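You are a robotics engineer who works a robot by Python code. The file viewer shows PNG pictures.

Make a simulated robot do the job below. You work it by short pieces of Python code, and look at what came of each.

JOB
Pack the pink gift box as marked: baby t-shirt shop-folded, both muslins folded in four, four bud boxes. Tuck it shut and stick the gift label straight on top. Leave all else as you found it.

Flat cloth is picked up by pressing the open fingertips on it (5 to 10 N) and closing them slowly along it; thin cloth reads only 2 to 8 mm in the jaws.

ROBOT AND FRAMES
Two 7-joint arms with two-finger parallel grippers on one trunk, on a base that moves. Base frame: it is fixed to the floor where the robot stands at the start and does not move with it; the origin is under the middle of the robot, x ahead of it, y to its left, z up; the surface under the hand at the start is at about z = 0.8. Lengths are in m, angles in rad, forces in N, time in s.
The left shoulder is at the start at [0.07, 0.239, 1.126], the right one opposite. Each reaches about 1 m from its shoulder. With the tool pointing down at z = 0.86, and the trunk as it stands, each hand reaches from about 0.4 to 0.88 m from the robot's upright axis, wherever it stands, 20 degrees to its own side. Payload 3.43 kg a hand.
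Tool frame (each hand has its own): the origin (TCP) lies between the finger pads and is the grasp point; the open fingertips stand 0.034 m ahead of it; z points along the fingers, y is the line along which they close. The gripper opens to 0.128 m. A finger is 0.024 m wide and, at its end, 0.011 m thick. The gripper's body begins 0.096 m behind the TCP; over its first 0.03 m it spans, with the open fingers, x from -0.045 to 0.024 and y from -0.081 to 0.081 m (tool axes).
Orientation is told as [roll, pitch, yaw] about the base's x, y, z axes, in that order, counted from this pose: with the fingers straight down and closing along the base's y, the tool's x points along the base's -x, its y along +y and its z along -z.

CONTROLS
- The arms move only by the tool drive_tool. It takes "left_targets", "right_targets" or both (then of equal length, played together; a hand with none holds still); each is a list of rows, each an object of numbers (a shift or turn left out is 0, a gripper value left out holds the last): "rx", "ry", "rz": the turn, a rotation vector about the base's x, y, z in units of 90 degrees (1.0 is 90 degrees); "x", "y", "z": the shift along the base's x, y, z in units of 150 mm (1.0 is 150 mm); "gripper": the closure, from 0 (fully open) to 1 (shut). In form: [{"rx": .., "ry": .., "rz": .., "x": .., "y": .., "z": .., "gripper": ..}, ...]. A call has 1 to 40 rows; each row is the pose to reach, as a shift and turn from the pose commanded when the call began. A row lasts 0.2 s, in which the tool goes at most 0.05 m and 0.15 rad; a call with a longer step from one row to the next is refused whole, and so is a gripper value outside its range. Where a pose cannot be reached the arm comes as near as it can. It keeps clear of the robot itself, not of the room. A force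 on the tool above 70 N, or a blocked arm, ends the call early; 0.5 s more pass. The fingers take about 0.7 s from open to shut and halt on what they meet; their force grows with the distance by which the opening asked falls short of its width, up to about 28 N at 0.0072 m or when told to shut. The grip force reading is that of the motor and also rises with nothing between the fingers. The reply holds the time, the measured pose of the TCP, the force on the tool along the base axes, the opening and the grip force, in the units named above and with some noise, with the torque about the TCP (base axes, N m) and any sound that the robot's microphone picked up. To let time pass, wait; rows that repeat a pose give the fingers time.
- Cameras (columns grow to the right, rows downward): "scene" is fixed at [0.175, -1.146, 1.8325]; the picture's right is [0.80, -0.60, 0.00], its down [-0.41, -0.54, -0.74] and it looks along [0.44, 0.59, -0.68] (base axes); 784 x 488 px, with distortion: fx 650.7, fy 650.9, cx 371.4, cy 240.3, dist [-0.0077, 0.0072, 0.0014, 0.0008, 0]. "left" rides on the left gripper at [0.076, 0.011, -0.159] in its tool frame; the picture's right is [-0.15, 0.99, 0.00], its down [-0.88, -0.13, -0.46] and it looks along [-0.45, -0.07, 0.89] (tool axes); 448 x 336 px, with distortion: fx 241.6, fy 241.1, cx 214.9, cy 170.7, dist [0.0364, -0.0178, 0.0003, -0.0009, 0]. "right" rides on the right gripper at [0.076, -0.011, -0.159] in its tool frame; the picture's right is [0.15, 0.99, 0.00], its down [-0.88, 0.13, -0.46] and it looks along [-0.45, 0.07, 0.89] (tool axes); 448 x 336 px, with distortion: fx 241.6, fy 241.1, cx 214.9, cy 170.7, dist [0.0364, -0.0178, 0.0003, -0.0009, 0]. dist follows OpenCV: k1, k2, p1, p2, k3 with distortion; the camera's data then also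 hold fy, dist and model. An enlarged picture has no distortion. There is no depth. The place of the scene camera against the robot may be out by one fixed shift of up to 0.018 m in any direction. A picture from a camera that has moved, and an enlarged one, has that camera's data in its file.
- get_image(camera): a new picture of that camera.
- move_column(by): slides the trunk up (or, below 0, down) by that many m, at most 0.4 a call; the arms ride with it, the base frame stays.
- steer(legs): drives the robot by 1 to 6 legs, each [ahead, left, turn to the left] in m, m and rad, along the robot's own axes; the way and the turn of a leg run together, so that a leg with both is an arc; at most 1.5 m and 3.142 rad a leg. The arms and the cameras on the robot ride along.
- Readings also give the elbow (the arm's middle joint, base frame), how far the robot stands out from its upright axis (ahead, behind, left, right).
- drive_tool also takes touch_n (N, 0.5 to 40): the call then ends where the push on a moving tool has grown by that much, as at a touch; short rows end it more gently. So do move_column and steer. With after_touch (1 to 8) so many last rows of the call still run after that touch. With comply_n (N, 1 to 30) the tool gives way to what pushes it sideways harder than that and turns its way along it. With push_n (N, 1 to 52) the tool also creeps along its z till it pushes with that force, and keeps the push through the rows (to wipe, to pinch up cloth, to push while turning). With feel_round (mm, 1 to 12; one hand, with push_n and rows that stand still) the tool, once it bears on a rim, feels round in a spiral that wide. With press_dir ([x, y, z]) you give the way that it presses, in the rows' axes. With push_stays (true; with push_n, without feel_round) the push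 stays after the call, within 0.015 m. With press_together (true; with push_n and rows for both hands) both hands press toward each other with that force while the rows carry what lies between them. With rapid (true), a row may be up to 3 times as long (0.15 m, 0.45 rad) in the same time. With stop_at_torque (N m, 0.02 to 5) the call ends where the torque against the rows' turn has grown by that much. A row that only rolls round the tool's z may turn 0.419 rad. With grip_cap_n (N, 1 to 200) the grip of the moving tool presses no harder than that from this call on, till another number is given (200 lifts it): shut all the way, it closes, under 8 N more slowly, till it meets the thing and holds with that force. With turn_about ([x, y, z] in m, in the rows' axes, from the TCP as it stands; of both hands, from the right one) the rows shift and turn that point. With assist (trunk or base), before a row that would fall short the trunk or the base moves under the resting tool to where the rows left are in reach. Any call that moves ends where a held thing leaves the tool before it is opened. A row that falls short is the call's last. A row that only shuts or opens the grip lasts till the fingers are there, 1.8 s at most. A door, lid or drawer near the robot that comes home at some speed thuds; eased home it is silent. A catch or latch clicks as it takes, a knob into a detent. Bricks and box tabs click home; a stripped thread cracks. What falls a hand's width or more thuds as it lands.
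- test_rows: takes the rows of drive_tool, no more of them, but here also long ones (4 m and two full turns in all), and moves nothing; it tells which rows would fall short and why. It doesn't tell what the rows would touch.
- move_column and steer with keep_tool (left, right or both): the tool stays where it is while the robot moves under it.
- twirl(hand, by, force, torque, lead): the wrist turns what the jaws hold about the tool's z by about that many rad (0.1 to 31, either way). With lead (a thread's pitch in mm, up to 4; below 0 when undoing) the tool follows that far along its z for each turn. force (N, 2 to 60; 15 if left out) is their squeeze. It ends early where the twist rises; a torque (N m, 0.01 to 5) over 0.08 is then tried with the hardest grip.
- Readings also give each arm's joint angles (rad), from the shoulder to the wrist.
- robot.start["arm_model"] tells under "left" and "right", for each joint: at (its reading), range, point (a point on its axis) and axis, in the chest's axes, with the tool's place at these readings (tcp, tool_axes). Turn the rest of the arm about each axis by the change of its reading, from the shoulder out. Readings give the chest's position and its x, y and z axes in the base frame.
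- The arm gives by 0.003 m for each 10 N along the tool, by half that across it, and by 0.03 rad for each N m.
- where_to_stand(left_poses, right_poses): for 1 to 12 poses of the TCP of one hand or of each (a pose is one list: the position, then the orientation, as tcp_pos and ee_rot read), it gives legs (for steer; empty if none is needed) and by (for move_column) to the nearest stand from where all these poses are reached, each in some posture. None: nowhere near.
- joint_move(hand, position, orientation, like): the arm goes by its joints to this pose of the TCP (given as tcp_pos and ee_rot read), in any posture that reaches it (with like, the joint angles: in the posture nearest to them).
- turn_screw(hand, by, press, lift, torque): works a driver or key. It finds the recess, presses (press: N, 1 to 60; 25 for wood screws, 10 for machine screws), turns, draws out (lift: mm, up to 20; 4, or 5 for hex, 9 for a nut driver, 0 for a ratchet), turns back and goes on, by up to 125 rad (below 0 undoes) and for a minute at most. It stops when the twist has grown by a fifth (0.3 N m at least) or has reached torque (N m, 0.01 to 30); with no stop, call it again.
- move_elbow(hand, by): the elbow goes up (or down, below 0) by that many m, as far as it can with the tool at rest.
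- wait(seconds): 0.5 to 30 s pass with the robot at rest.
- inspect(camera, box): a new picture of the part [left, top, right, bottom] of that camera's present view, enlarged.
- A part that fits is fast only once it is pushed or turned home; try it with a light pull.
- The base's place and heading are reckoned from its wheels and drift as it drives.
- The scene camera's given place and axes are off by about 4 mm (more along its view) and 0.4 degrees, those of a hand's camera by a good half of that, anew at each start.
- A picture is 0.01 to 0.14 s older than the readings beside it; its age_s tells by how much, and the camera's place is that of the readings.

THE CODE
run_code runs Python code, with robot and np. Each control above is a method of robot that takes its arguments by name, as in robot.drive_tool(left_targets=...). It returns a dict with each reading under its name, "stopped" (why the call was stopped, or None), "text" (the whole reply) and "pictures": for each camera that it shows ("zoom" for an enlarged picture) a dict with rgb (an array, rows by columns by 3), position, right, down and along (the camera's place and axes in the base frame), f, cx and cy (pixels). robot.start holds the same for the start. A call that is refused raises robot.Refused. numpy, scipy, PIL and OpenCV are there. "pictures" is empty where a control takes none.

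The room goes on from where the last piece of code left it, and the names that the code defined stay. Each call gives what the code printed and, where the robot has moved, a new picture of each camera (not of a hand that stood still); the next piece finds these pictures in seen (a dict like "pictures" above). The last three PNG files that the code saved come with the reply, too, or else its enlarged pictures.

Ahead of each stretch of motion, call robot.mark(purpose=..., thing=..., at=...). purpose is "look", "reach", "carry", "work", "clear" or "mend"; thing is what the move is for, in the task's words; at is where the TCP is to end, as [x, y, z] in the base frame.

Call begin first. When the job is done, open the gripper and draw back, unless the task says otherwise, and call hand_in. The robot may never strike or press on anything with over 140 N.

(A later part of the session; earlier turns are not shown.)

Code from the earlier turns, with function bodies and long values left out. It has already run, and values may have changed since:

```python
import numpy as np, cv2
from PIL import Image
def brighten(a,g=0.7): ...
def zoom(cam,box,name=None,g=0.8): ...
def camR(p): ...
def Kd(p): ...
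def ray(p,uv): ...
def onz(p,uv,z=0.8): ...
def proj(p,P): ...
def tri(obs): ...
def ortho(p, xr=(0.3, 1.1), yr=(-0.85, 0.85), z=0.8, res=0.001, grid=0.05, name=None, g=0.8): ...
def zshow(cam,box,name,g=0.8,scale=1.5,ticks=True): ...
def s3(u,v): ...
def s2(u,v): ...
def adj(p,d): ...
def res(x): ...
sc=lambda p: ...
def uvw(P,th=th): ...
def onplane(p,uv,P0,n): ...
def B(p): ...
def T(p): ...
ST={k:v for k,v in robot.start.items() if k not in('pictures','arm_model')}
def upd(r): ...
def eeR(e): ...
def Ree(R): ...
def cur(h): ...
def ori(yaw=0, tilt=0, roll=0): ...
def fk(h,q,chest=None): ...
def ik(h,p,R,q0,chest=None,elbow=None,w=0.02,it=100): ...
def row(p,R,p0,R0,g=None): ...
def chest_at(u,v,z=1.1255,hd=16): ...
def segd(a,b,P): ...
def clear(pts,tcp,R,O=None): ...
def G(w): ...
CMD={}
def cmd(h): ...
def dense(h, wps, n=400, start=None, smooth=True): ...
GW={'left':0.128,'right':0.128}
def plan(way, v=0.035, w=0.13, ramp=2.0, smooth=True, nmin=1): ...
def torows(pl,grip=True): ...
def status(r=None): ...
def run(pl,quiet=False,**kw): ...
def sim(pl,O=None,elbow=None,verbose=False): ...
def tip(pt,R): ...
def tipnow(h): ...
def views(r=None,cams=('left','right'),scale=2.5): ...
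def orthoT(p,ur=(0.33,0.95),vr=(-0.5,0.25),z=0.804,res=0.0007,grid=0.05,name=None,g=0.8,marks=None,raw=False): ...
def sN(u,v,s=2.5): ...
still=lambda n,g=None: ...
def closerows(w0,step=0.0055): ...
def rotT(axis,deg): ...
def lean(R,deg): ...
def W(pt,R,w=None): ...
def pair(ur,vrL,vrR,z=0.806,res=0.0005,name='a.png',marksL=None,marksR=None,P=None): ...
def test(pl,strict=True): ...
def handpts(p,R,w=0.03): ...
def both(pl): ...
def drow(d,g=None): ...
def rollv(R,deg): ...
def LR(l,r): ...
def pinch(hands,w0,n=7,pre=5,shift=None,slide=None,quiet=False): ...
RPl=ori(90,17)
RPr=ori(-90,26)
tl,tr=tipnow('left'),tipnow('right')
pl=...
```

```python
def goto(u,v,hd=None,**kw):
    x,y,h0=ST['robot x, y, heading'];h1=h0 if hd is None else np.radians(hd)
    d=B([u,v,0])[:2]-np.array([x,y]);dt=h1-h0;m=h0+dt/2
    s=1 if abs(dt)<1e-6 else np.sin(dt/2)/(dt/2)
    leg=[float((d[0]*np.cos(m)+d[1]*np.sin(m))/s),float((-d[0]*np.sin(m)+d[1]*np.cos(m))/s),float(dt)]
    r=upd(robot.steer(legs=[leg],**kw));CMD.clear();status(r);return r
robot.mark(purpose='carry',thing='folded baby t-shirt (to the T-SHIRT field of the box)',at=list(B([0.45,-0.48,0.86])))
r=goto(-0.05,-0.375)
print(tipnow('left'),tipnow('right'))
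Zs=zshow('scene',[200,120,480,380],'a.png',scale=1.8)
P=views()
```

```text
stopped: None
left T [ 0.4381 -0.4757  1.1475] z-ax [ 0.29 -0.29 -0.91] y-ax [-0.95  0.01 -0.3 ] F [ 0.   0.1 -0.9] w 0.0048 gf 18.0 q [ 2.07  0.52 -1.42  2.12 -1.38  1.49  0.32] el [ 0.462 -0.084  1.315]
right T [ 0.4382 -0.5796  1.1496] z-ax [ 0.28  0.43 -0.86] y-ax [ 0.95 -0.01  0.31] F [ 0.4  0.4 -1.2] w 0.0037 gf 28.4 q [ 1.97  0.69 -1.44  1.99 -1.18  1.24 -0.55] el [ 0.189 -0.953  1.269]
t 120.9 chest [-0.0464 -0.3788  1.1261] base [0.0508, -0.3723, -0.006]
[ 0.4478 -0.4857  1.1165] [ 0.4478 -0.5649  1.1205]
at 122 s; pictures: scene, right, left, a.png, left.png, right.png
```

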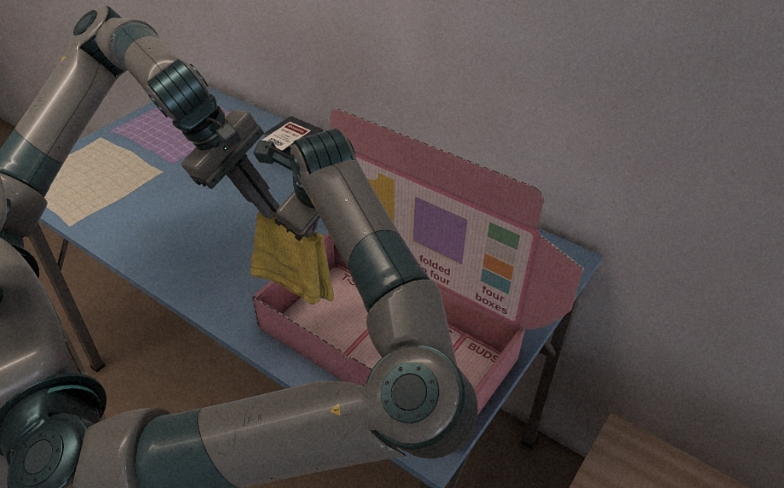

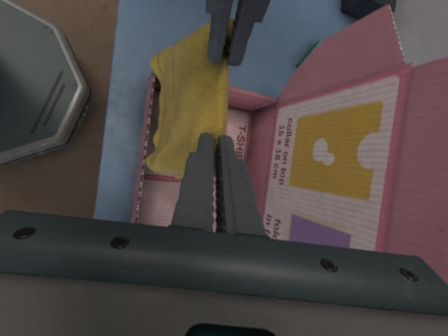

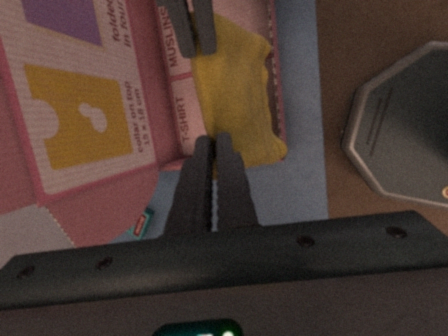

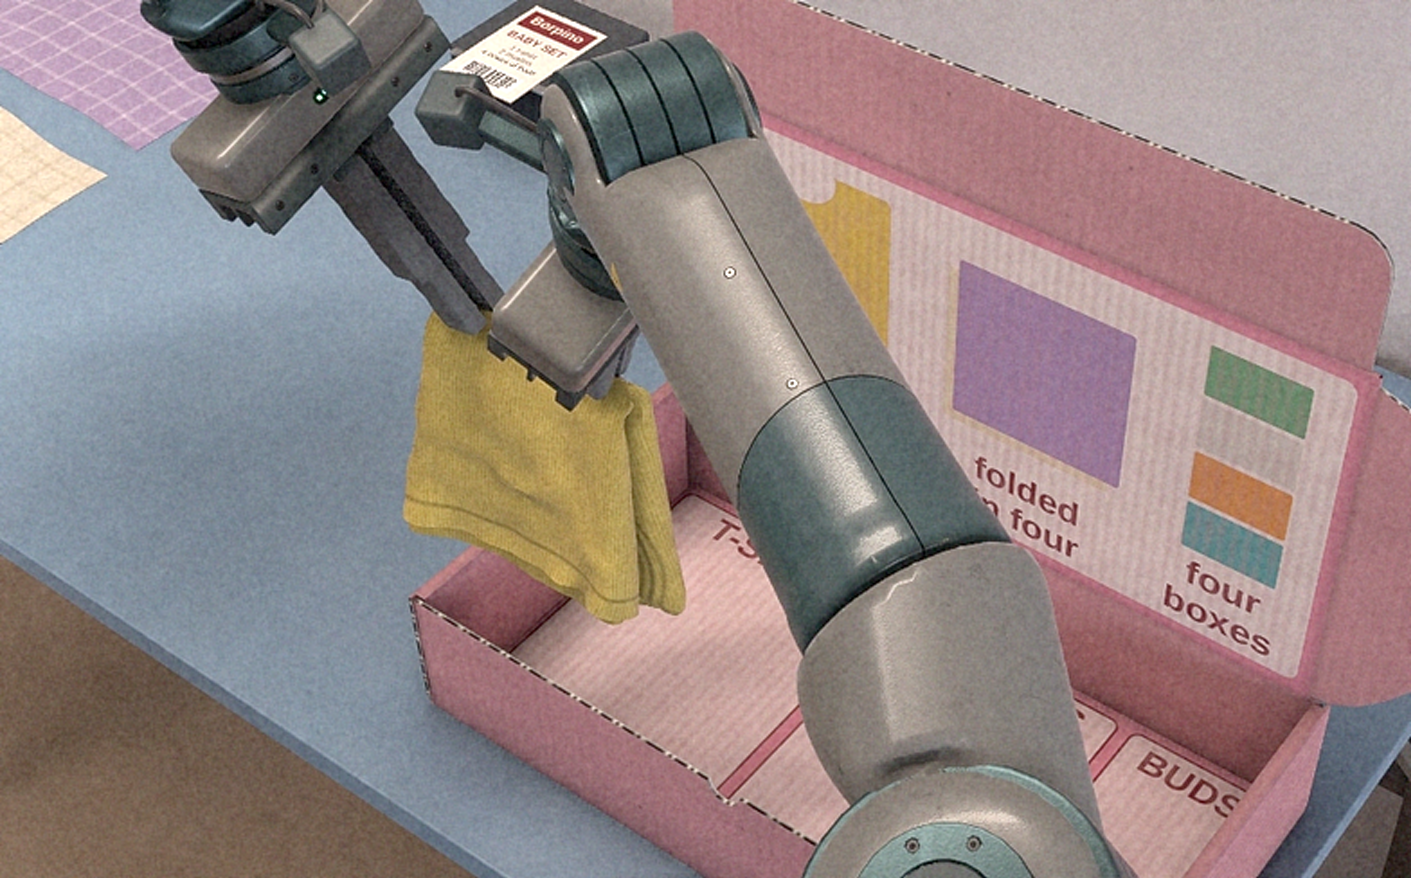

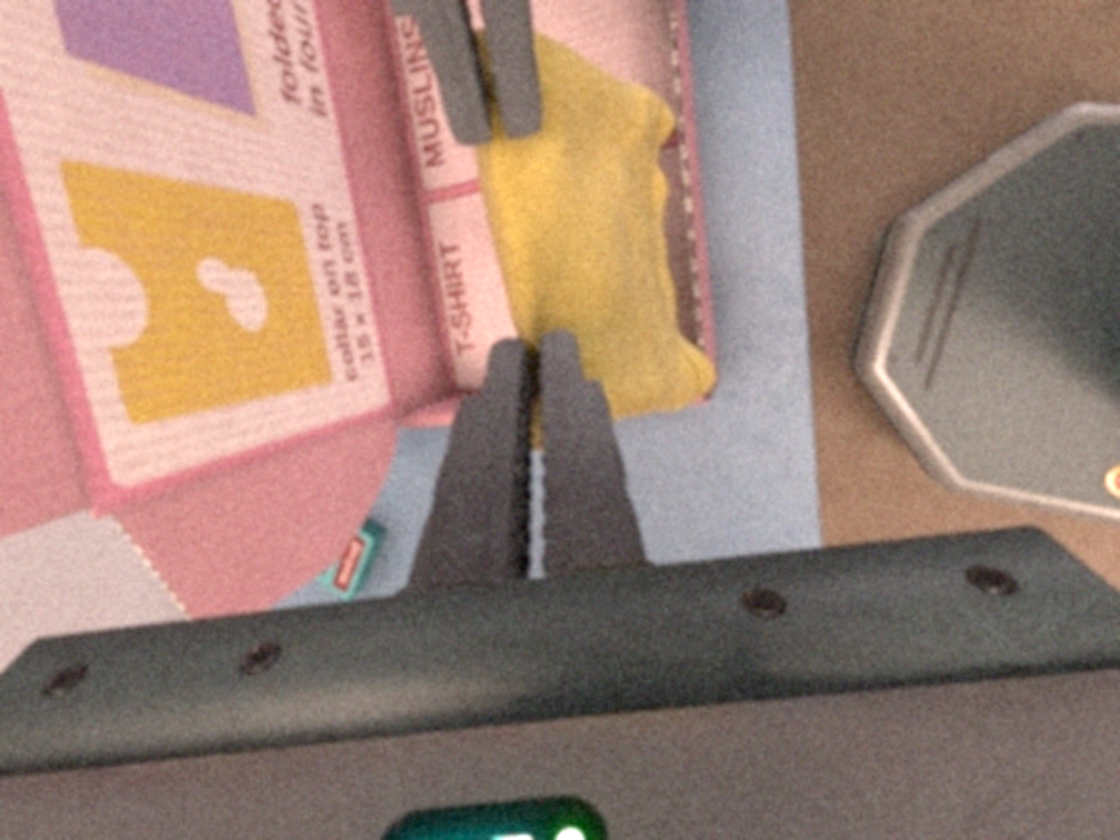

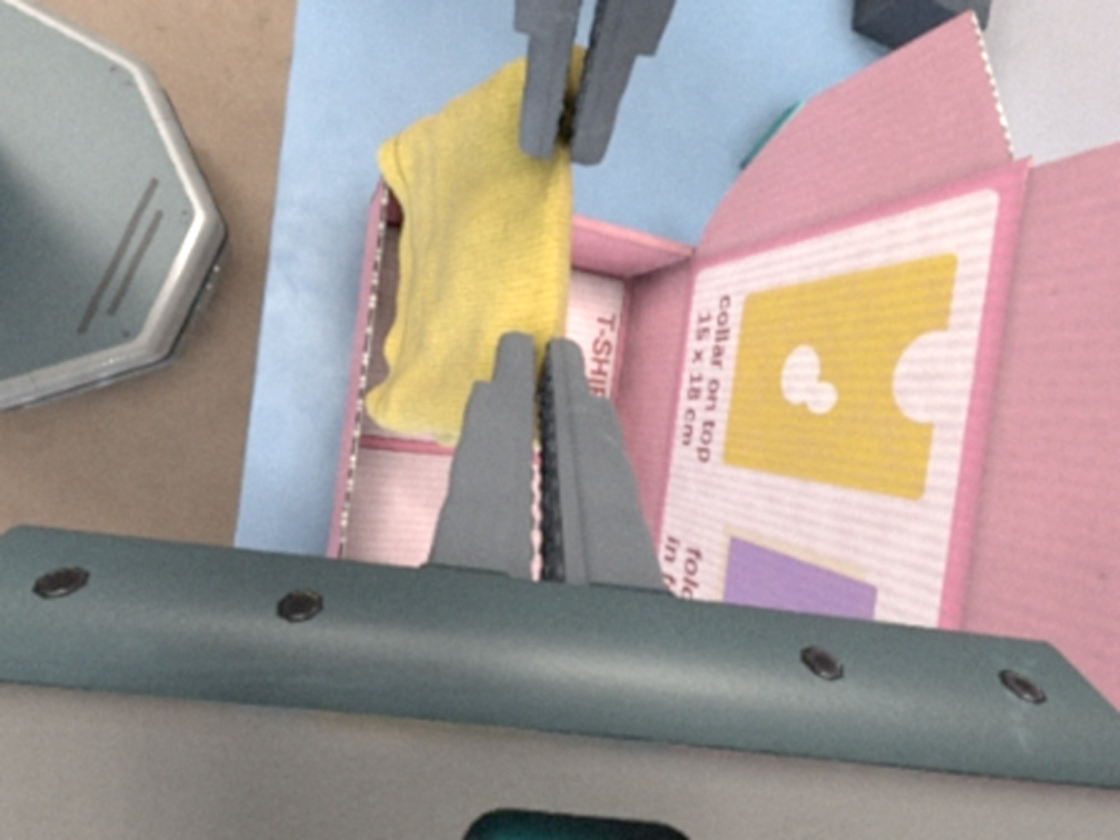

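```python
P3=P
a=orthoT(P['left'],ur=(0.36,0.72),vr=(-0.8,-0.38),z=0.803,res=0.0006);b=orthoT(P['right'],ur=(0.36,0.72),vr=(-0.8,-0.38),z=0.803,res=0.0006)
c=orthoT(P['left'],ur=(0.36,0.72),vr=(-0.8,-0.38),z=0.893,res=0.0006);d=orthoT(P['right'],ur=(0.36,0.72),vr=(-0.8,-0.38),z=0.893,res=0.0006)
Image.fromarray(np.vstack([np.hstack([a,b]),np.hstack([c,d])])).save('a.png')
for nm,o in [('hemL',[(P['left'],sN(714,380)),(P['right'],sN(379,155)),(sc(Zs),(405,522))]),('hemR',[(P['left'],sN(672,118)),(P['right'],sN(367,405)),(sc(Zs),(612,620))]),
   ('lidcorner',[(P['left'],sN(95,507)),(P['right'],sN(1030,160))]),('cardcorner',[(P['left'],sN(131,423)),(P['right'],sN(957,254))]),('card2',[(P['left'],sN(332,381)),(P['right'],sN(746,294))]),('card3',[(P['left'],sN(296,200)),(P['right'],sN(723,462))]),('card4',[(P['left'],sN(60,160)),(P['right'],sN(922,499))]),
   ('hinge',[(P['left'],sN(394,420)),(P['right'],sN(694,252))])]:
    X,e=tri(o);print(nm,T(X),e)
print(T(onz(sc(Zs),(685,610),0.93)),T(onz(sc(Zs),(685,610),0.94)))
```

```text
hemL [ 0.3992 -0.4579  0.9885] [array([1.8, 0.2]), array([ 0.7, -0.7]), array([3.9, 0.1])]
hemR [ 0.4101 -0.5888  0.9845] [array([-0.5, -0.3]), array([2.3, 2.1]), array([-8.7,  2.5])]
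lidcorner [ 0.6355 -0.4537  1.1504] [array([-0.8,  0.2]), array([-0.8,  0.1])]
cardcorner [ 0.6453 -0.4833  1.1195] [array([-0.2,  0. ]), array([-0.2, -0. ])]
card2 [ 0.6417 -0.4833  0.9847] [array([ 0.3, -0.1]), array([0.3, 0. ])]
card3 [ 0.6389 -0.5966  0.9866] [array([-0.1, -0. ]), array([-0.1, -0. ])]
card4 [ 0.6478 -0.5973  1.1174] [array([-0.6, -0. ]), array([-0.5, -0.1])]
hinge [ 0.6343 -0.4463  0.9328] [array([ 1.2, -0.3]), array([ 1.3, -0. ])]
[ 0.4796 -0.5839  0.93  ] [ 0.4729 -0.59    0.94  ]
at 122 s; pictures: a.png
```

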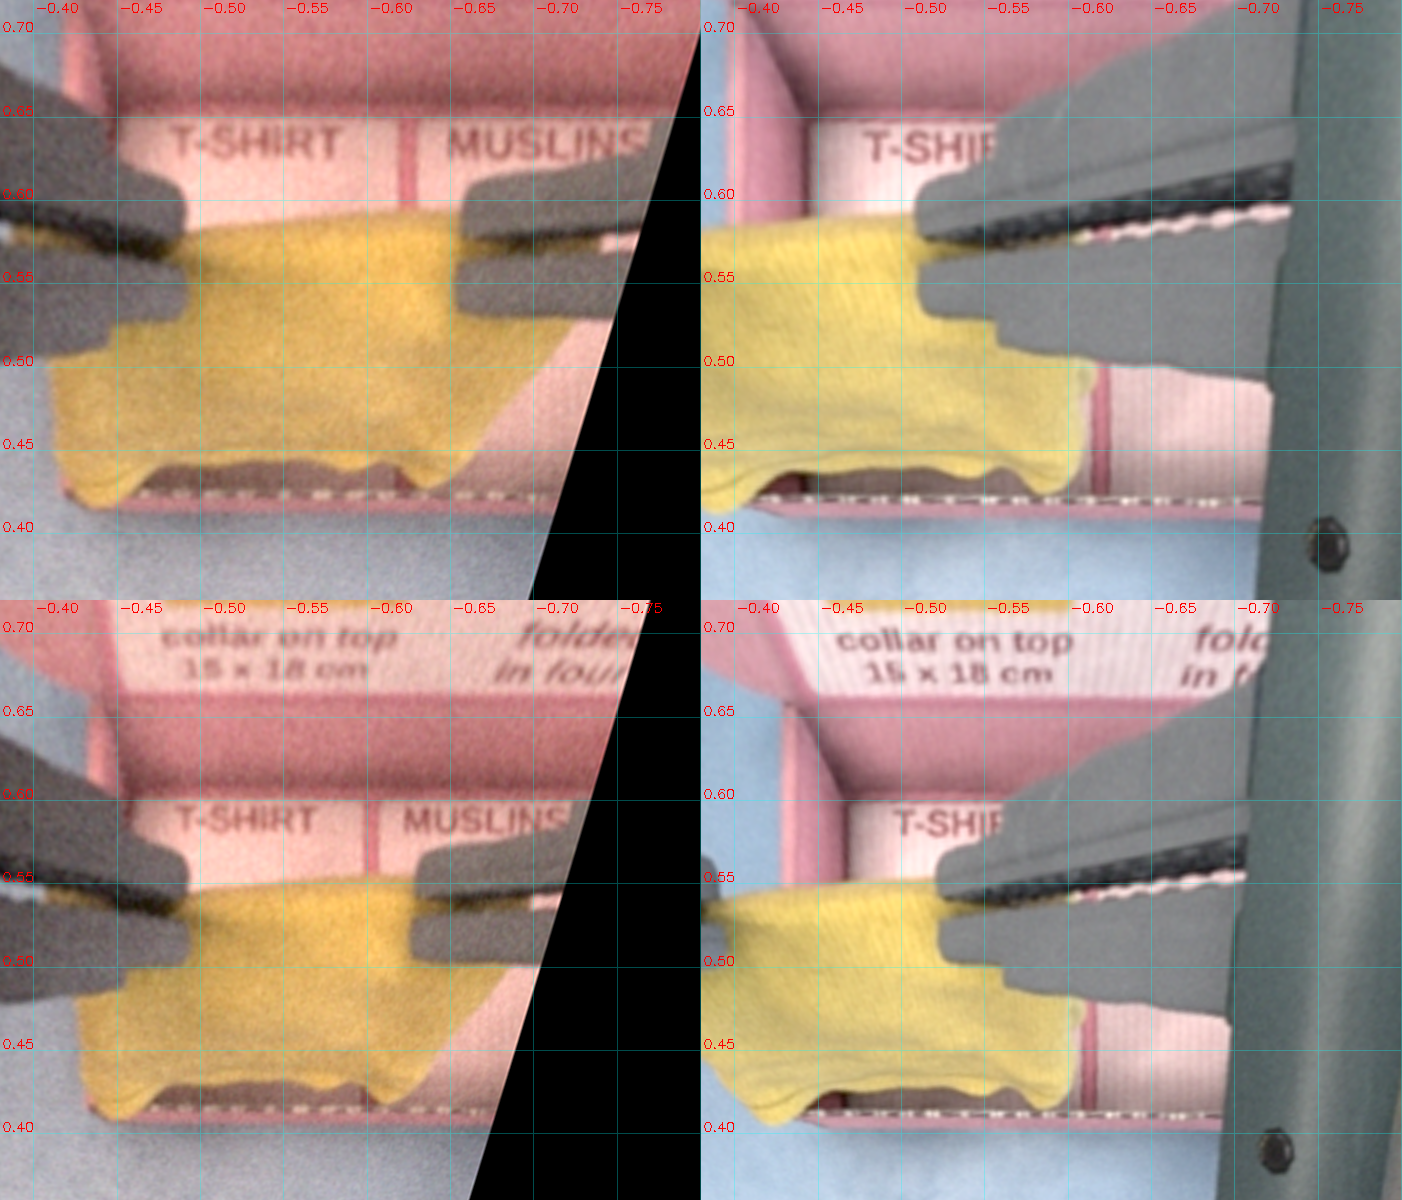

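```python
vL,vR=-0.4925,-0.5715
def two(path,vL,vR,Rl,Rr,w=None):
    return {'left':[W([p[0],vL,p[1]],lean(Rl,p[2]),p[3] if len(p)>3 else None) for p in path],'right':[W([p[0],vR,p[1]+0.001],lean(Rr,p[2]),p[3] if len(p)>3 else None) for p in path]}
pl=plan(two([(0.55,1.10,31),(0.605,1.045,36),(0.612,1.008,36)],vL,vR,RPl,RPr),v=0.018,w=0.08,ramp=4)
test(pl);both(pl)
r=run(pl)
print(tipnow('left'),tipnow('right'))
Zs=zshow('scene',[240,160,440,360],'a.png',scale=1.8)
P=views()
```

```text
17 rows; every row is in reach
left err 0.0001 {'upper': 0.276, 'fore': 0.134, 'hand': 0.063} q [ 1.85  0.56 -1.66  2.05 -2.01  1.35  0.19] el [ 0.4925 -0.0771  1.2267]
right err 0.0001 {'upper': 0.323, 'fore': 0.139, 'hand': 0.067} q [ 1.71  0.6  -1.55  1.8  -1.64  0.9  -0.74] el [ 0.2404 -0.9373  1.1785]
hand-hand 0.025 arm-hand 0.108
stopped: None
  > left joints allow a turn about the tool's z of: [3.491, -3.142]
  > right joints allow a turn about the tool's z of: [3.665, -2.269]
left T [ 0.5927 -0.4816  1.0343] z-ax [ 0.56 -0.29 -0.77] y-ax [-0.81  0.   -0.59] F [-0.3  0.3 -1.6] w 0.0046 gf 17.0 q [ 1.84  0.57 -1.64  2.07 -2.01  1.37  0.2 ] el [ 0.492 -0.076  1.226]
right T [ 0.5941 -0.5849  1.0337] z-ax [ 0.53  0.44 -0.73] y-ax [0.81 0.   0.59] F [-0.2  0.9 -1.2] w 0.0035 gf 28.0 q [ 1.7   0.61 -1.54  1.82 -1.65  0.92 -0.72] el [ 0.24  -0.938  1.178]
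t 127.4 chest [-0.0456 -0.378   1.1265] base [0.0508, -0.3723, -0.006]
[ 0.6119 -0.4915  1.008 ] [ 0.6121 -0.57    1.009 ]
at 128 s; pictures: scene, right, left, a.png, left.png, right.png
```

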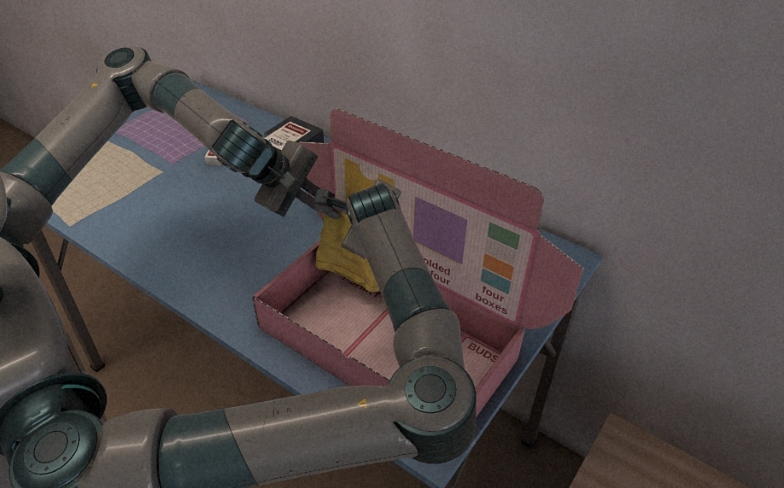

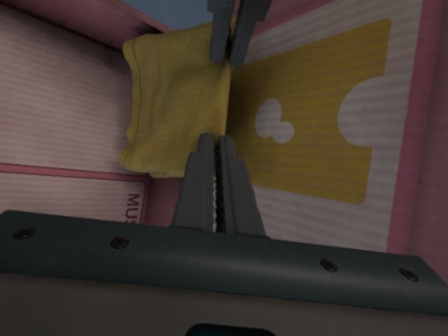

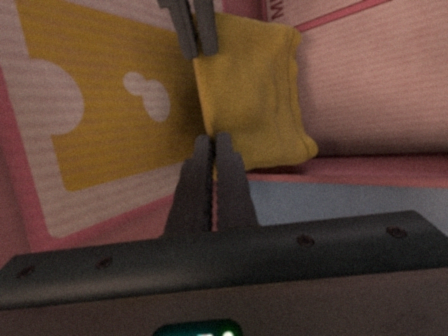

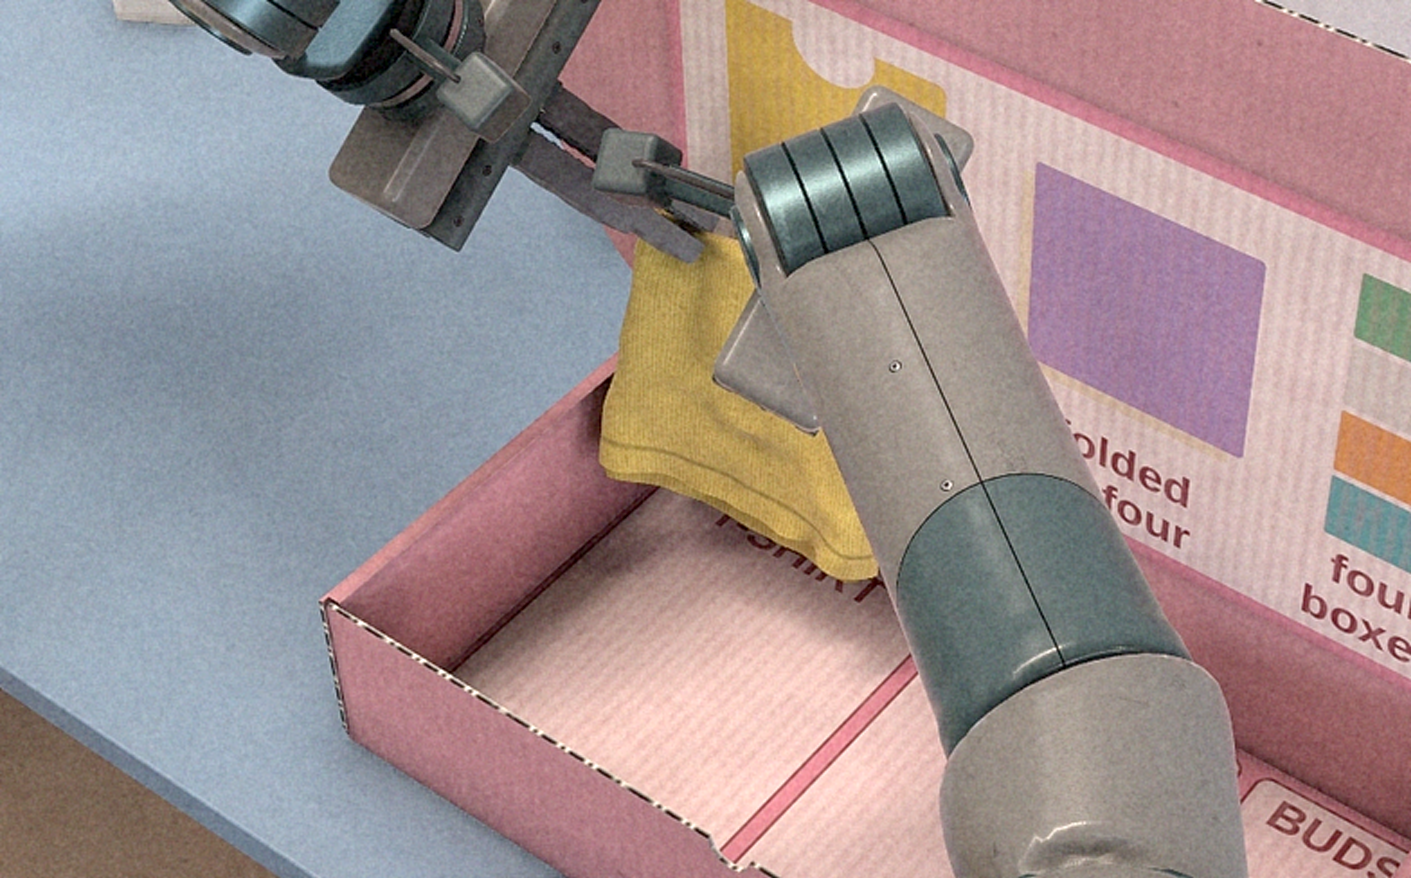

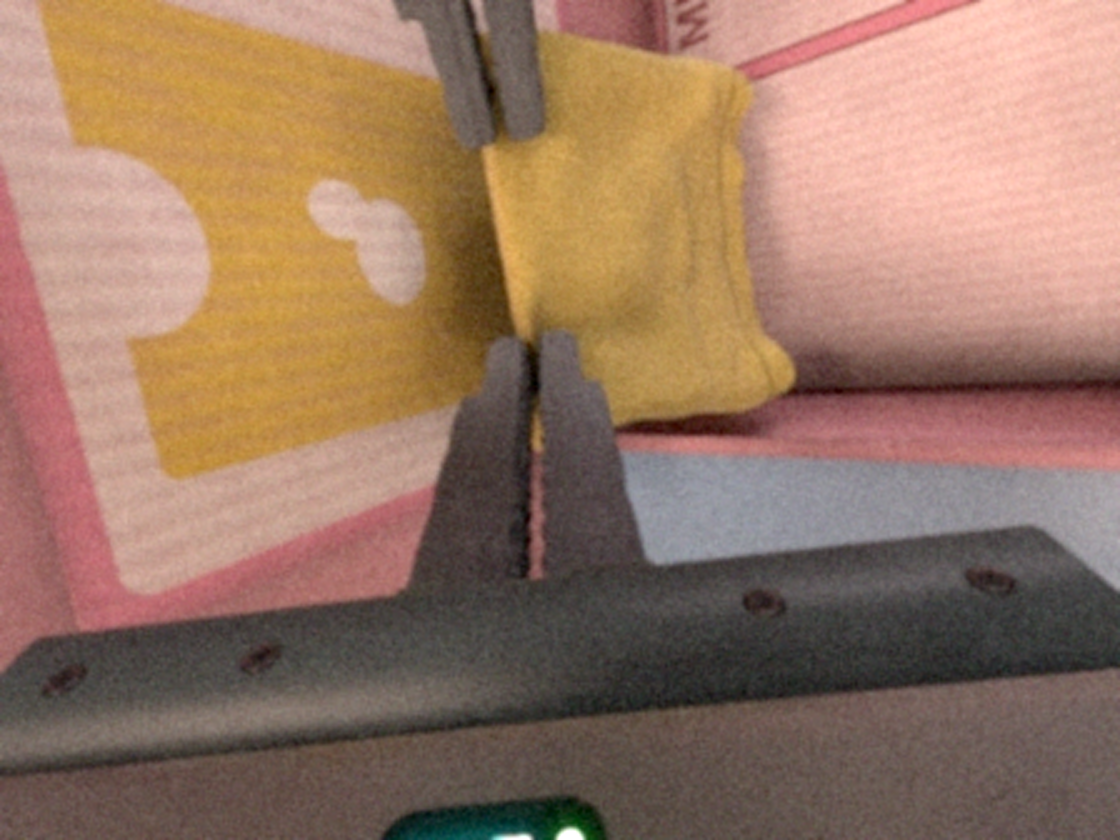

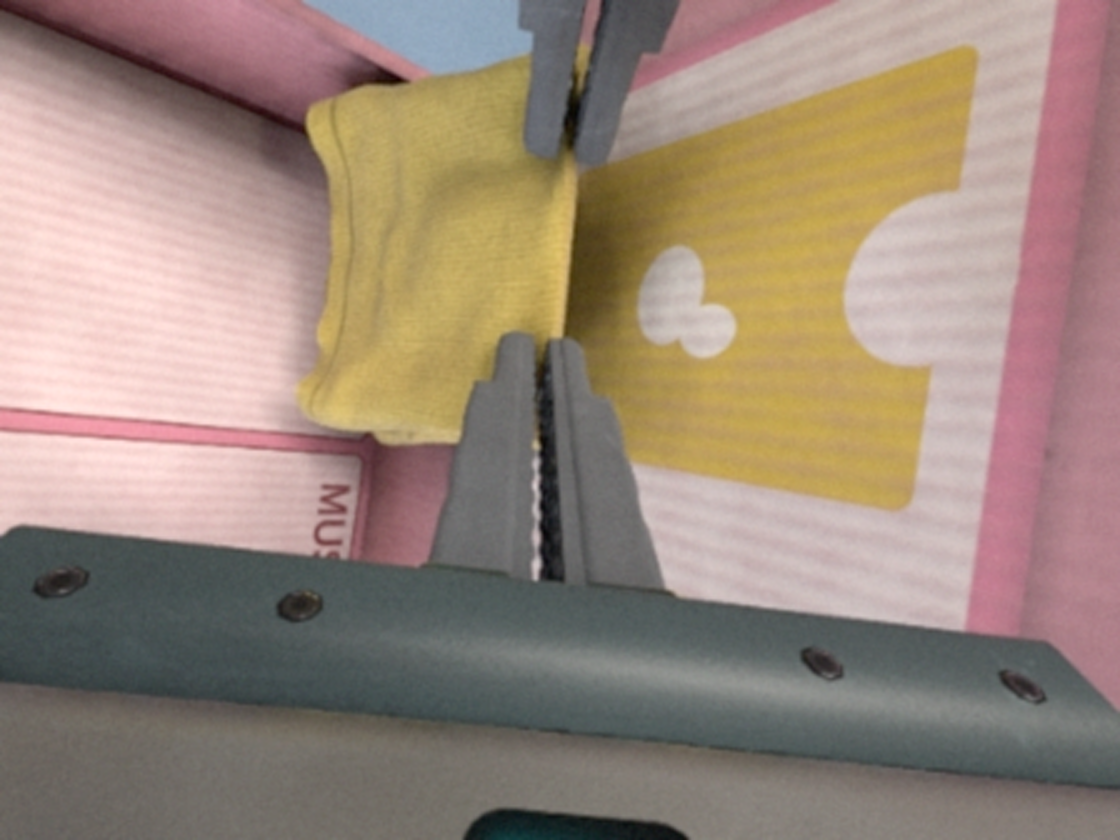

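```python
for nm,o in [('hemL',[(P['left'],sN(794,372)),(P['right'],sN(308,118)),(sc(Zs),(602,465))]),('hemR',[(P['left'],sN(752,92)),(P['right'],sN(299,395)),(sc(Zs),(840,579))]),
  ('hemmid',[(P['left'],sN(743,180)),(P['right'],sN(318,335)),(sc(Zs),(775,535))])]:
    X,e=tri(o);print(nm,T(X),e)
for z in [0.83,0.84,0.85,0.86]: print(T(onz(P['right'],sN(378,440),z)))
for n,uv in [('div',sN(20,421)),('div',sN(300,441)),('back',sN(372,520)),('leftfloor',sN(20,22)),('leftfloor',sN(280,125))]: print(n,T(onz(P['right'],uv,0.803)))
for n,uv in [('div',sN(770,66)),('div',sN(940,2)),('leftfloor',sN(820,390)),('leftfloor',sN(1100,383))]: print(n,T(onz(P['left'],uv,0.803)))
```

```text
hemL [ 0.5628 -0.4683  0.8876] [array([1.4, 0.2]), array([ 0.4, -1.2]), array([4.4, 0.1])]
hemR [ 0.5795 -0.5926  0.8727] [array([-0.5,  0.1]), array([1. , 1.1]), array([-4.4,  2. ])]
hemmid [ 0.5816 -0.558   0.8795] [array([ 1.3, -2.3]), array([ 0.9, -3.2]), array([4.5, 0.8])]
[ 0.6412 -0.613   0.83  ]
[ 0.6365 -0.6123  0.84  ]
[ 0.6317 -0.6115  0.85  ]
[ 0.627  -0.6108  0.86  ]
div [ 0.4796 -0.6201  0.803 ]
div [ 0.6049 -0.6196  0.803 ]
back [ 0.6571 -0.6677  0.803 ]
leftfloor [ 0.4636 -0.445   0.803 ]
leftfloor [ 0.5729 -0.4445  0.803 ]
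div [ 0.5916 -0.6217  0.803 ]
div [ 0.516  -0.6219  0.803 ]
leftfloor [ 0.5759 -0.4456  0.803 ]
leftfloor [ 0.4601 -0.4441  0.803 ]
at 128 s; pictures: none, as the robot has not moved
```

```python
path=[(0.608,0.98,35),(0.596,0.945,33),(0.57,0.929,28),(0.522,0.912,18),(0.474,0.872,6),(0.449,0.84,-2),(0.439,0.824,-5)]
pl=plan(two(path,-0.4935,-0.5725,RPl,RPr),v=0.014,w=0.06,ramp=3)
test(pl);both(pl)
r=run(pl)
print(tipnow('left'),tipnow('right'))
Zs=zshow('scene',[240,200,440,380],'a.png',scale=1.8)
P=pair((0.39,0.68),(-0.66,-0.41),(-0.66,-0.41),res=0.00036,z=0.82,name='b.png')
```

```text
21 rows; every row is in reach
left err 0.0001 {'upper': 0.253, 'fore': 0.108, 'hand': 0.063} q [ 1.52  0.56 -1.64  2.07 -1.64  1.2   0.24] el [ 0.5057 -0.0802  1.1056]
right err 0.0001 {'upper': 0.321, 'fore': 0.139, 'hand': 0.067} q [ 1.53  0.62 -1.67  1.85 -1.28  1.15 -0.7 ] el [ 0.2384 -0.9429  1.1076]
hand-hand 0.025 arm-hand 0.110
stopped: None
  > left joints allow a turn about the tool's z of: [3.142, -2.793]
  > right joints allow a turn about the tool's z of: [4.363, -2.269]
left T [ 0.4418 -0.4817  0.8569] z-ax [-0.08 -0.29 -0.95] y-ax [-1.    0.    0.08] F [ 1.5 -0.7  1.2] w 0.0041 gf 27.9 q [ 1.55  0.57 -1.66  2.09 -1.64  1.18  0.25] el [ 0.505 -0.078  1.114]
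right T [ 0.4419 -0.586   0.8556] z-ax [-0.07  0.44 -0.9 ] y-ax [ 1.   -0.   -0.08] F [2.5 1.  0.2] w 0.003 gf 27.6 q [ 1.55  0.62 -1.69  1.87 -1.28  1.13 -0.68] el [ 0.238 -0.943  1.113]
t 132.4 chest [-0.0458 -0.3779  1.125 ] base [0.0508, -0.3723, -0.006]
[ 0.4392 -0.4917  0.8245] [ 0.4394 -0.5712  0.8251]
at 132 s; pictures: scene, right, left, a.png, b.png
```

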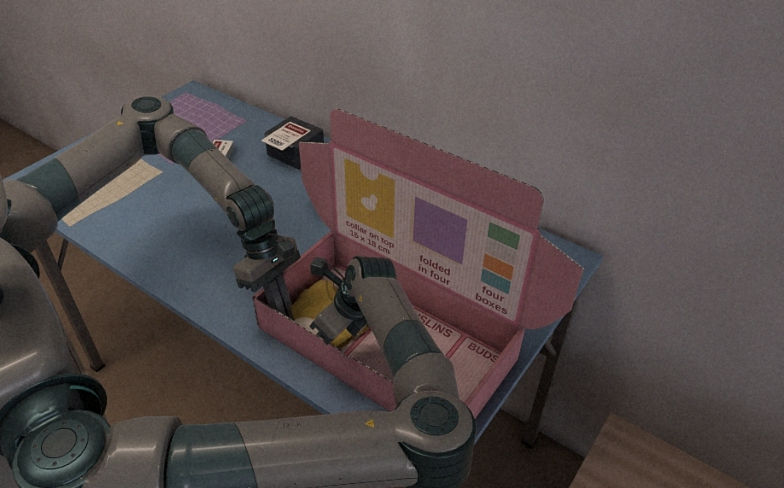

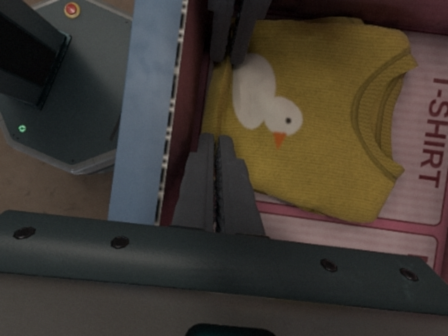

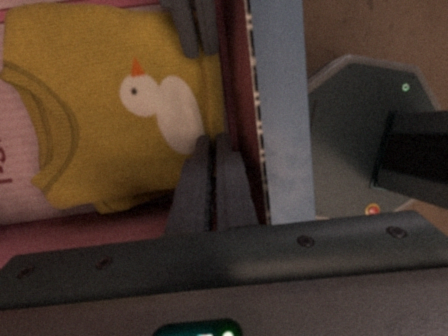

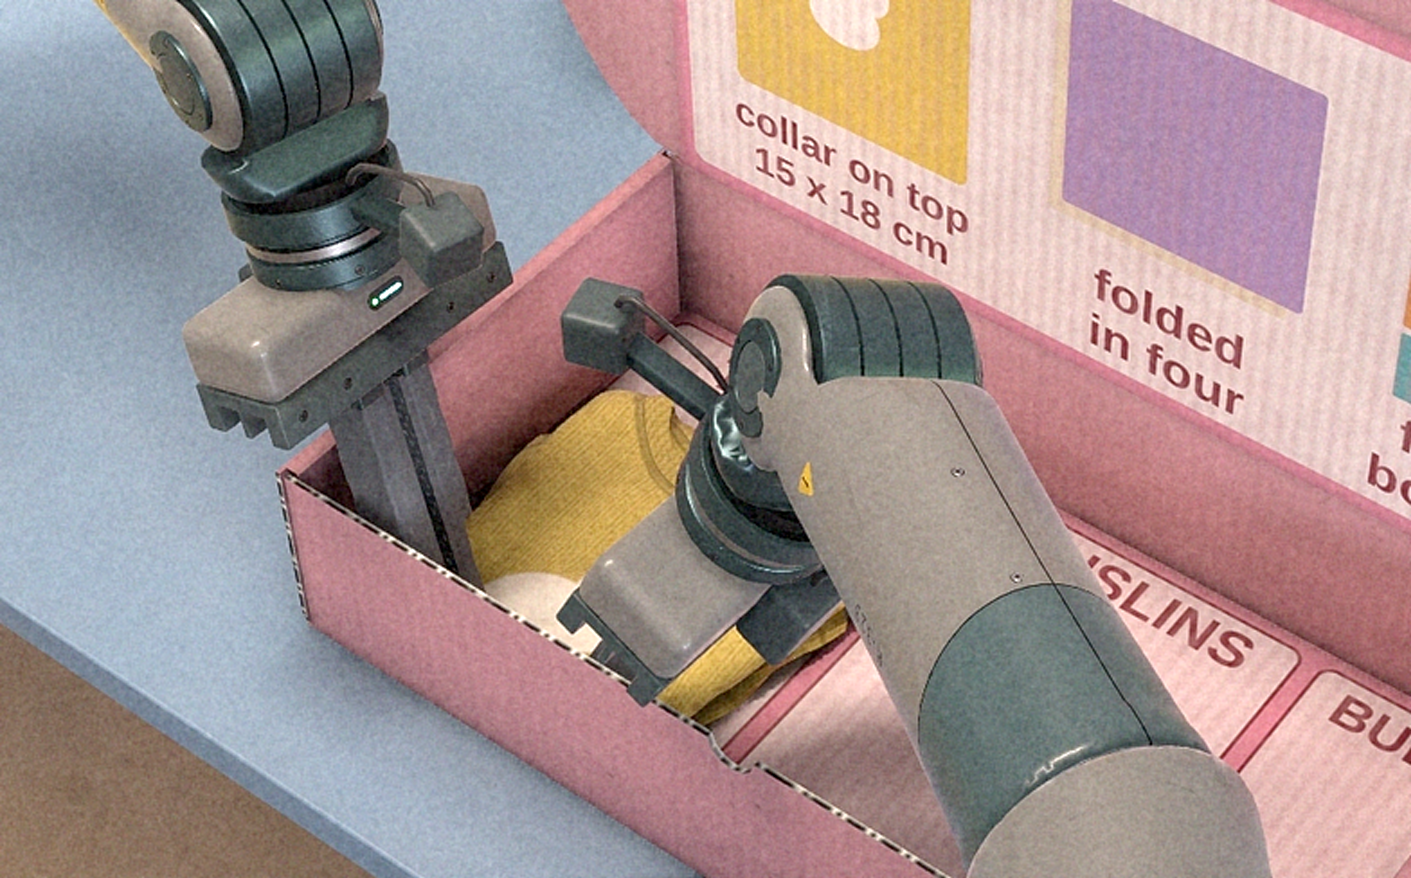

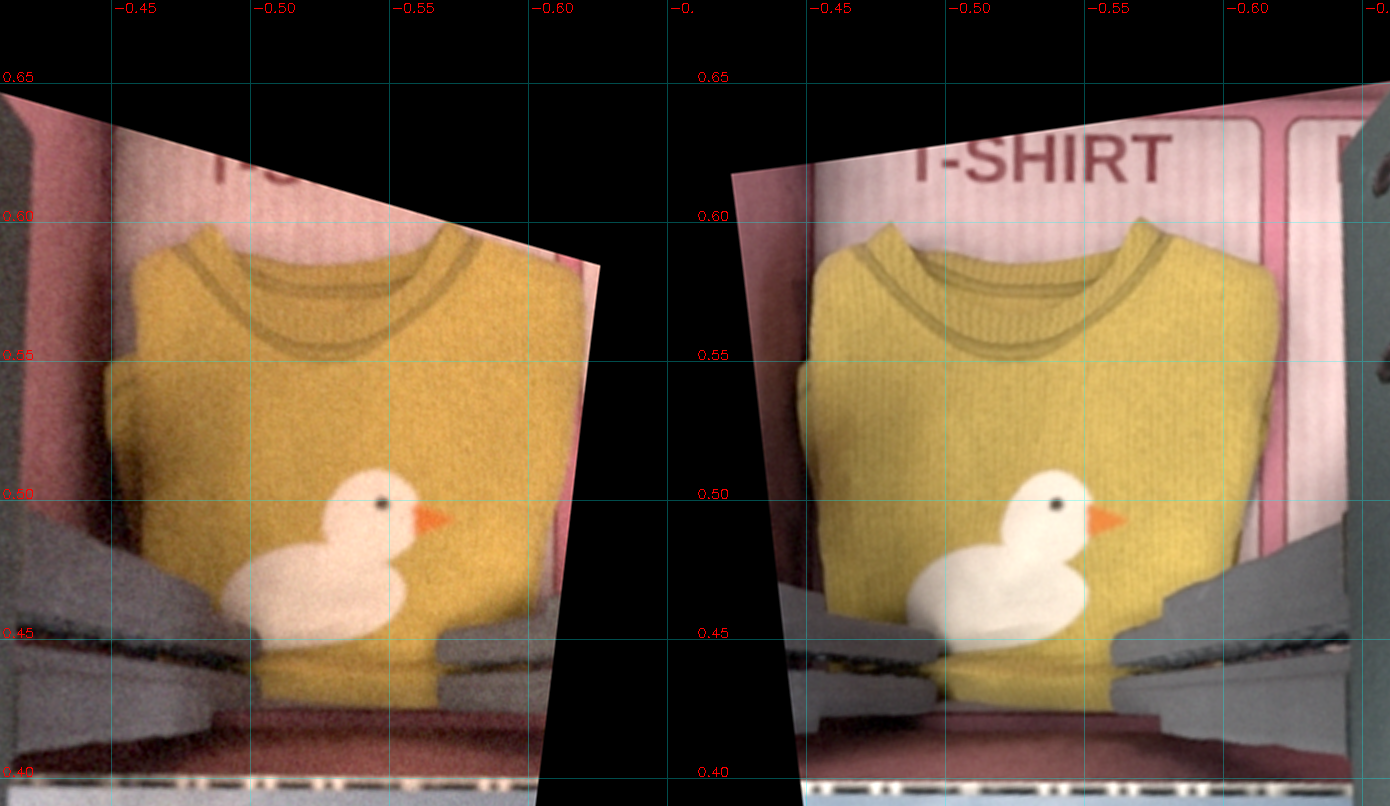

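```python
robot.mark(purpose='carry',thing='folded baby t-shirt (let go and centre it in its field)',at=list(B([0.545,-0.485,0.862])))
GW.update(left=0.004,right=0.003)
path=[(0.445,0.826,-5,0.016),(0.447,0.84,-4,0.018),(0.455,0.858,-2,0.02),(0.515,0.858,6,0.03),(0.525,0.829,7,0.03)]
pl=plan(two(path,-0.4925,-0.572,RPl,RPr),v=0.018,w=0.06,ramp=2)
test(pl)
r=run(pl)
P=pair((0.39,0.68),(-0.66,-0.41),(-0.66,-0.41),res=0.00036,z=0.82,name='a.png')
```

```text
10 rows; every row is in reach
stopped: None
  > left joints allow a turn about the tool's z of: [3.142, -2.967]
  > right joints allow a turn about the tool's z of: [4.363, -2.094]
left T [ 0.5215 -0.4812  0.861 ] z-ax [ 0.11 -0.29 -0.95] y-ax [-0.99  0.   -0.12] F [-0.   0.2  0.1] w 0.0301 gf 0.0 q [ 1.57  0.58 -1.67  2.   -1.78  1.2   0.15] el [ 0.504 -0.074  1.119]
right T [ 0.5216 -0.5853  0.861 ] z-ax [ 0.11  0.44 -0.89] y-ax [ 0.99 -0.    0.12] F [ 1.   0.  -0.9] w 0.0301 gf 0.0 q [ 1.55  0.56 -1.67  1.74 -1.39  1.04 -0.78] el [ 0.256 -0.926  1.112]
t 134.9 chest [-0.0455 -0.3779  1.1236] base [0.0508, -0.3723, -0.006]
at 135 s; pictures: scene, right, left, a.png
```

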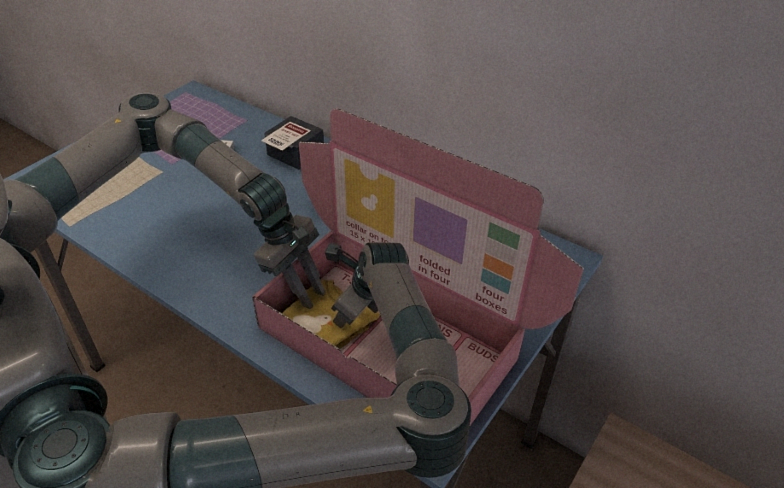

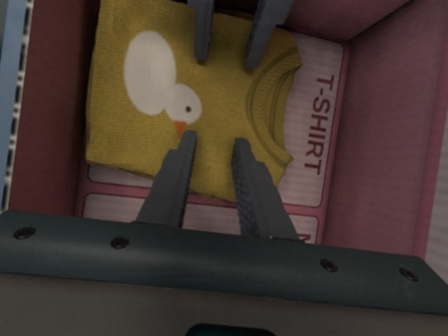

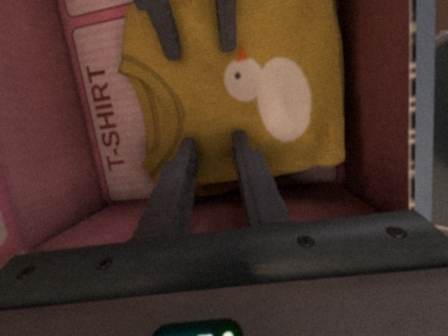

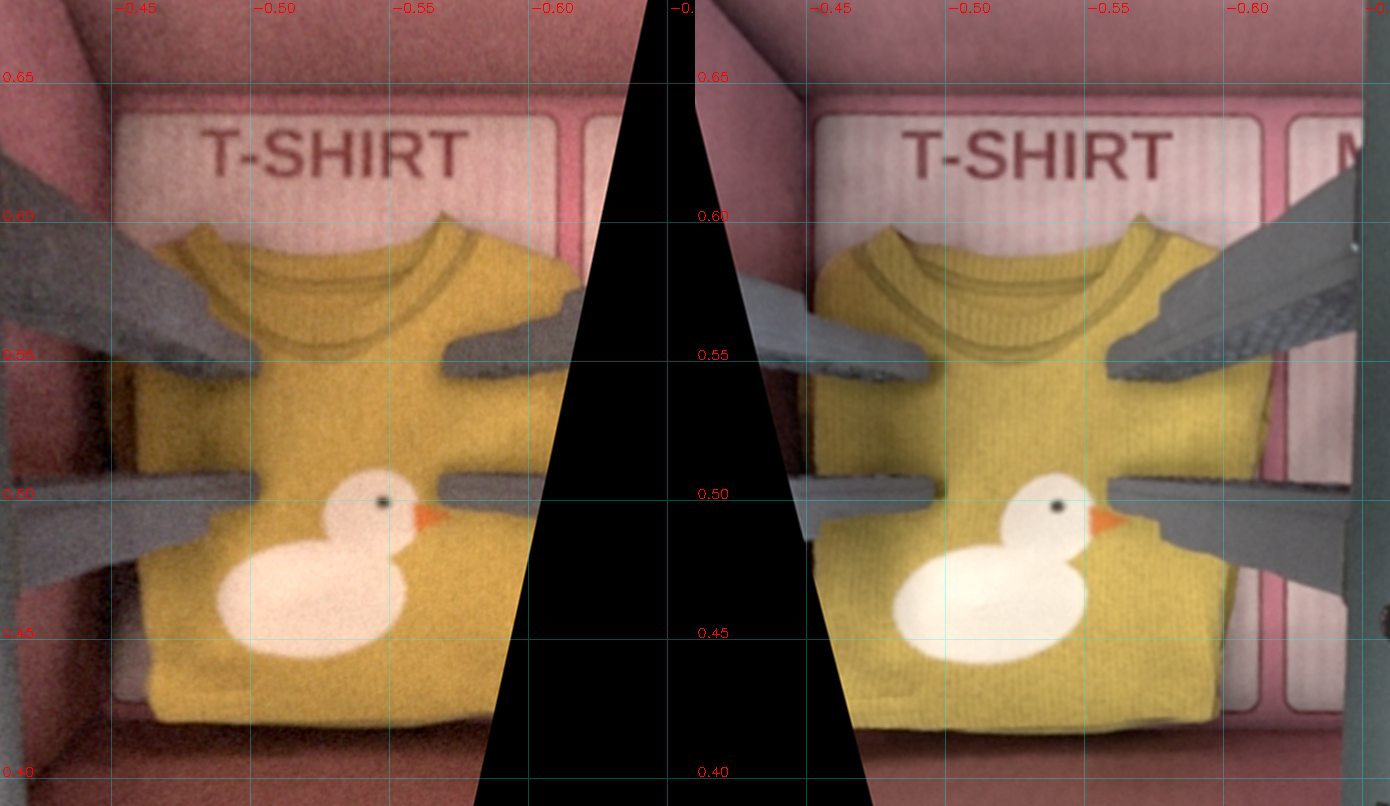

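```python
GW.update(left=0.03,right=0.03)
pl=plan(two([(0.526,0.825,7),(0.554,0.825,9)],-0.4925,-0.572,RPl,RPr),v=0.007,w=0.06,ramp=1.5,smooth=False)
r=run(pl)
robot.mark(purpose='clear',thing='folded baby t-shirt',at=list(B([0.48,-0.48,1.03])))
pl=plan(two([(0.553,0.85,9),(0.50,0.99,9)],-0.4925,-0.572,RPl,RPr),v=0.035,w=0.1,ramp=2.5)
r=run(pl)
P=pair((0.39,0.68),(-0.66,-0.41),(-0.66,-0.41),res=0.00036,z=0.82,name='a.png')
Zs=zshow('scene',[240,200,440,380],'b.png',scale=1.8)
```

```text
stopped: None
  > left joints allow a turn about the tool's z of: [3.142, -2.967]
  > right joints allow a turn about the tool's z of: [4.538, -2.094]
left T [ 0.5488 -0.4811  0.8569] z-ax [ 0.15 -0.29 -0.95] y-ax [-0.99  0.   -0.15] F [-0.  -0.5 -1.1] w 0.0301 gf 0.1 q [ 1.56  0.58 -1.68  1.94 -1.81  1.18  0.1 ] el [ 0.504 -0.075  1.121]
right T [ 0.5493 -0.5854  0.856 ] z-ax [ 0.14  0.44 -0.89] y-ax [0.99 0.   0.15] F [ 0.3  0.8 -0.8] w 0.0301 gf 0.0 q [ 1.52  0.53 -1.66  1.66 -1.4   1.03 -0.84] el [ 0.266 -0.916  1.108]
t 136.5 chest [-0.0454 -0.3778  1.1293] base [0.0508, -0.3723, -0.006]
stopped: None
  > left joints allow a turn about the tool's z of: [3.142, -2.793]
  > right joints allow a turn about the tool's z of: [4.363, -2.269]
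left T [ 0.4952 -0.4813  1.0218] z-ax [ 0.15 -0.29 -0.94] y-ax [-0.99  0.   -0.16] F [ 0.3  0.  -1.1] w 0.0301 gf 0.0 q [ 1.82  0.57 -1.53  2.05 -1.52  1.37  0.2 ] el [ 0.494 -0.076  1.22 ]
right T [ 0.4956 -0.5858  1.0213] z-ax [ 0.14  0.44 -0.89] y-ax [0.99 0.   0.16] F [ 0.9  0.7 -0.9] w 0.0301 gf 0.0 q [ 1.76  0.61 -1.55  1.83 -1.23  1.21 -0.69] el [ 0.234 -0.939  1.198]
t 138.5 chest [-0.046  -0.378   1.1255] base [0.0508, -0.3723, -0.006]
at 139 s; pictures: scene, right, left, a.png, b.png
```

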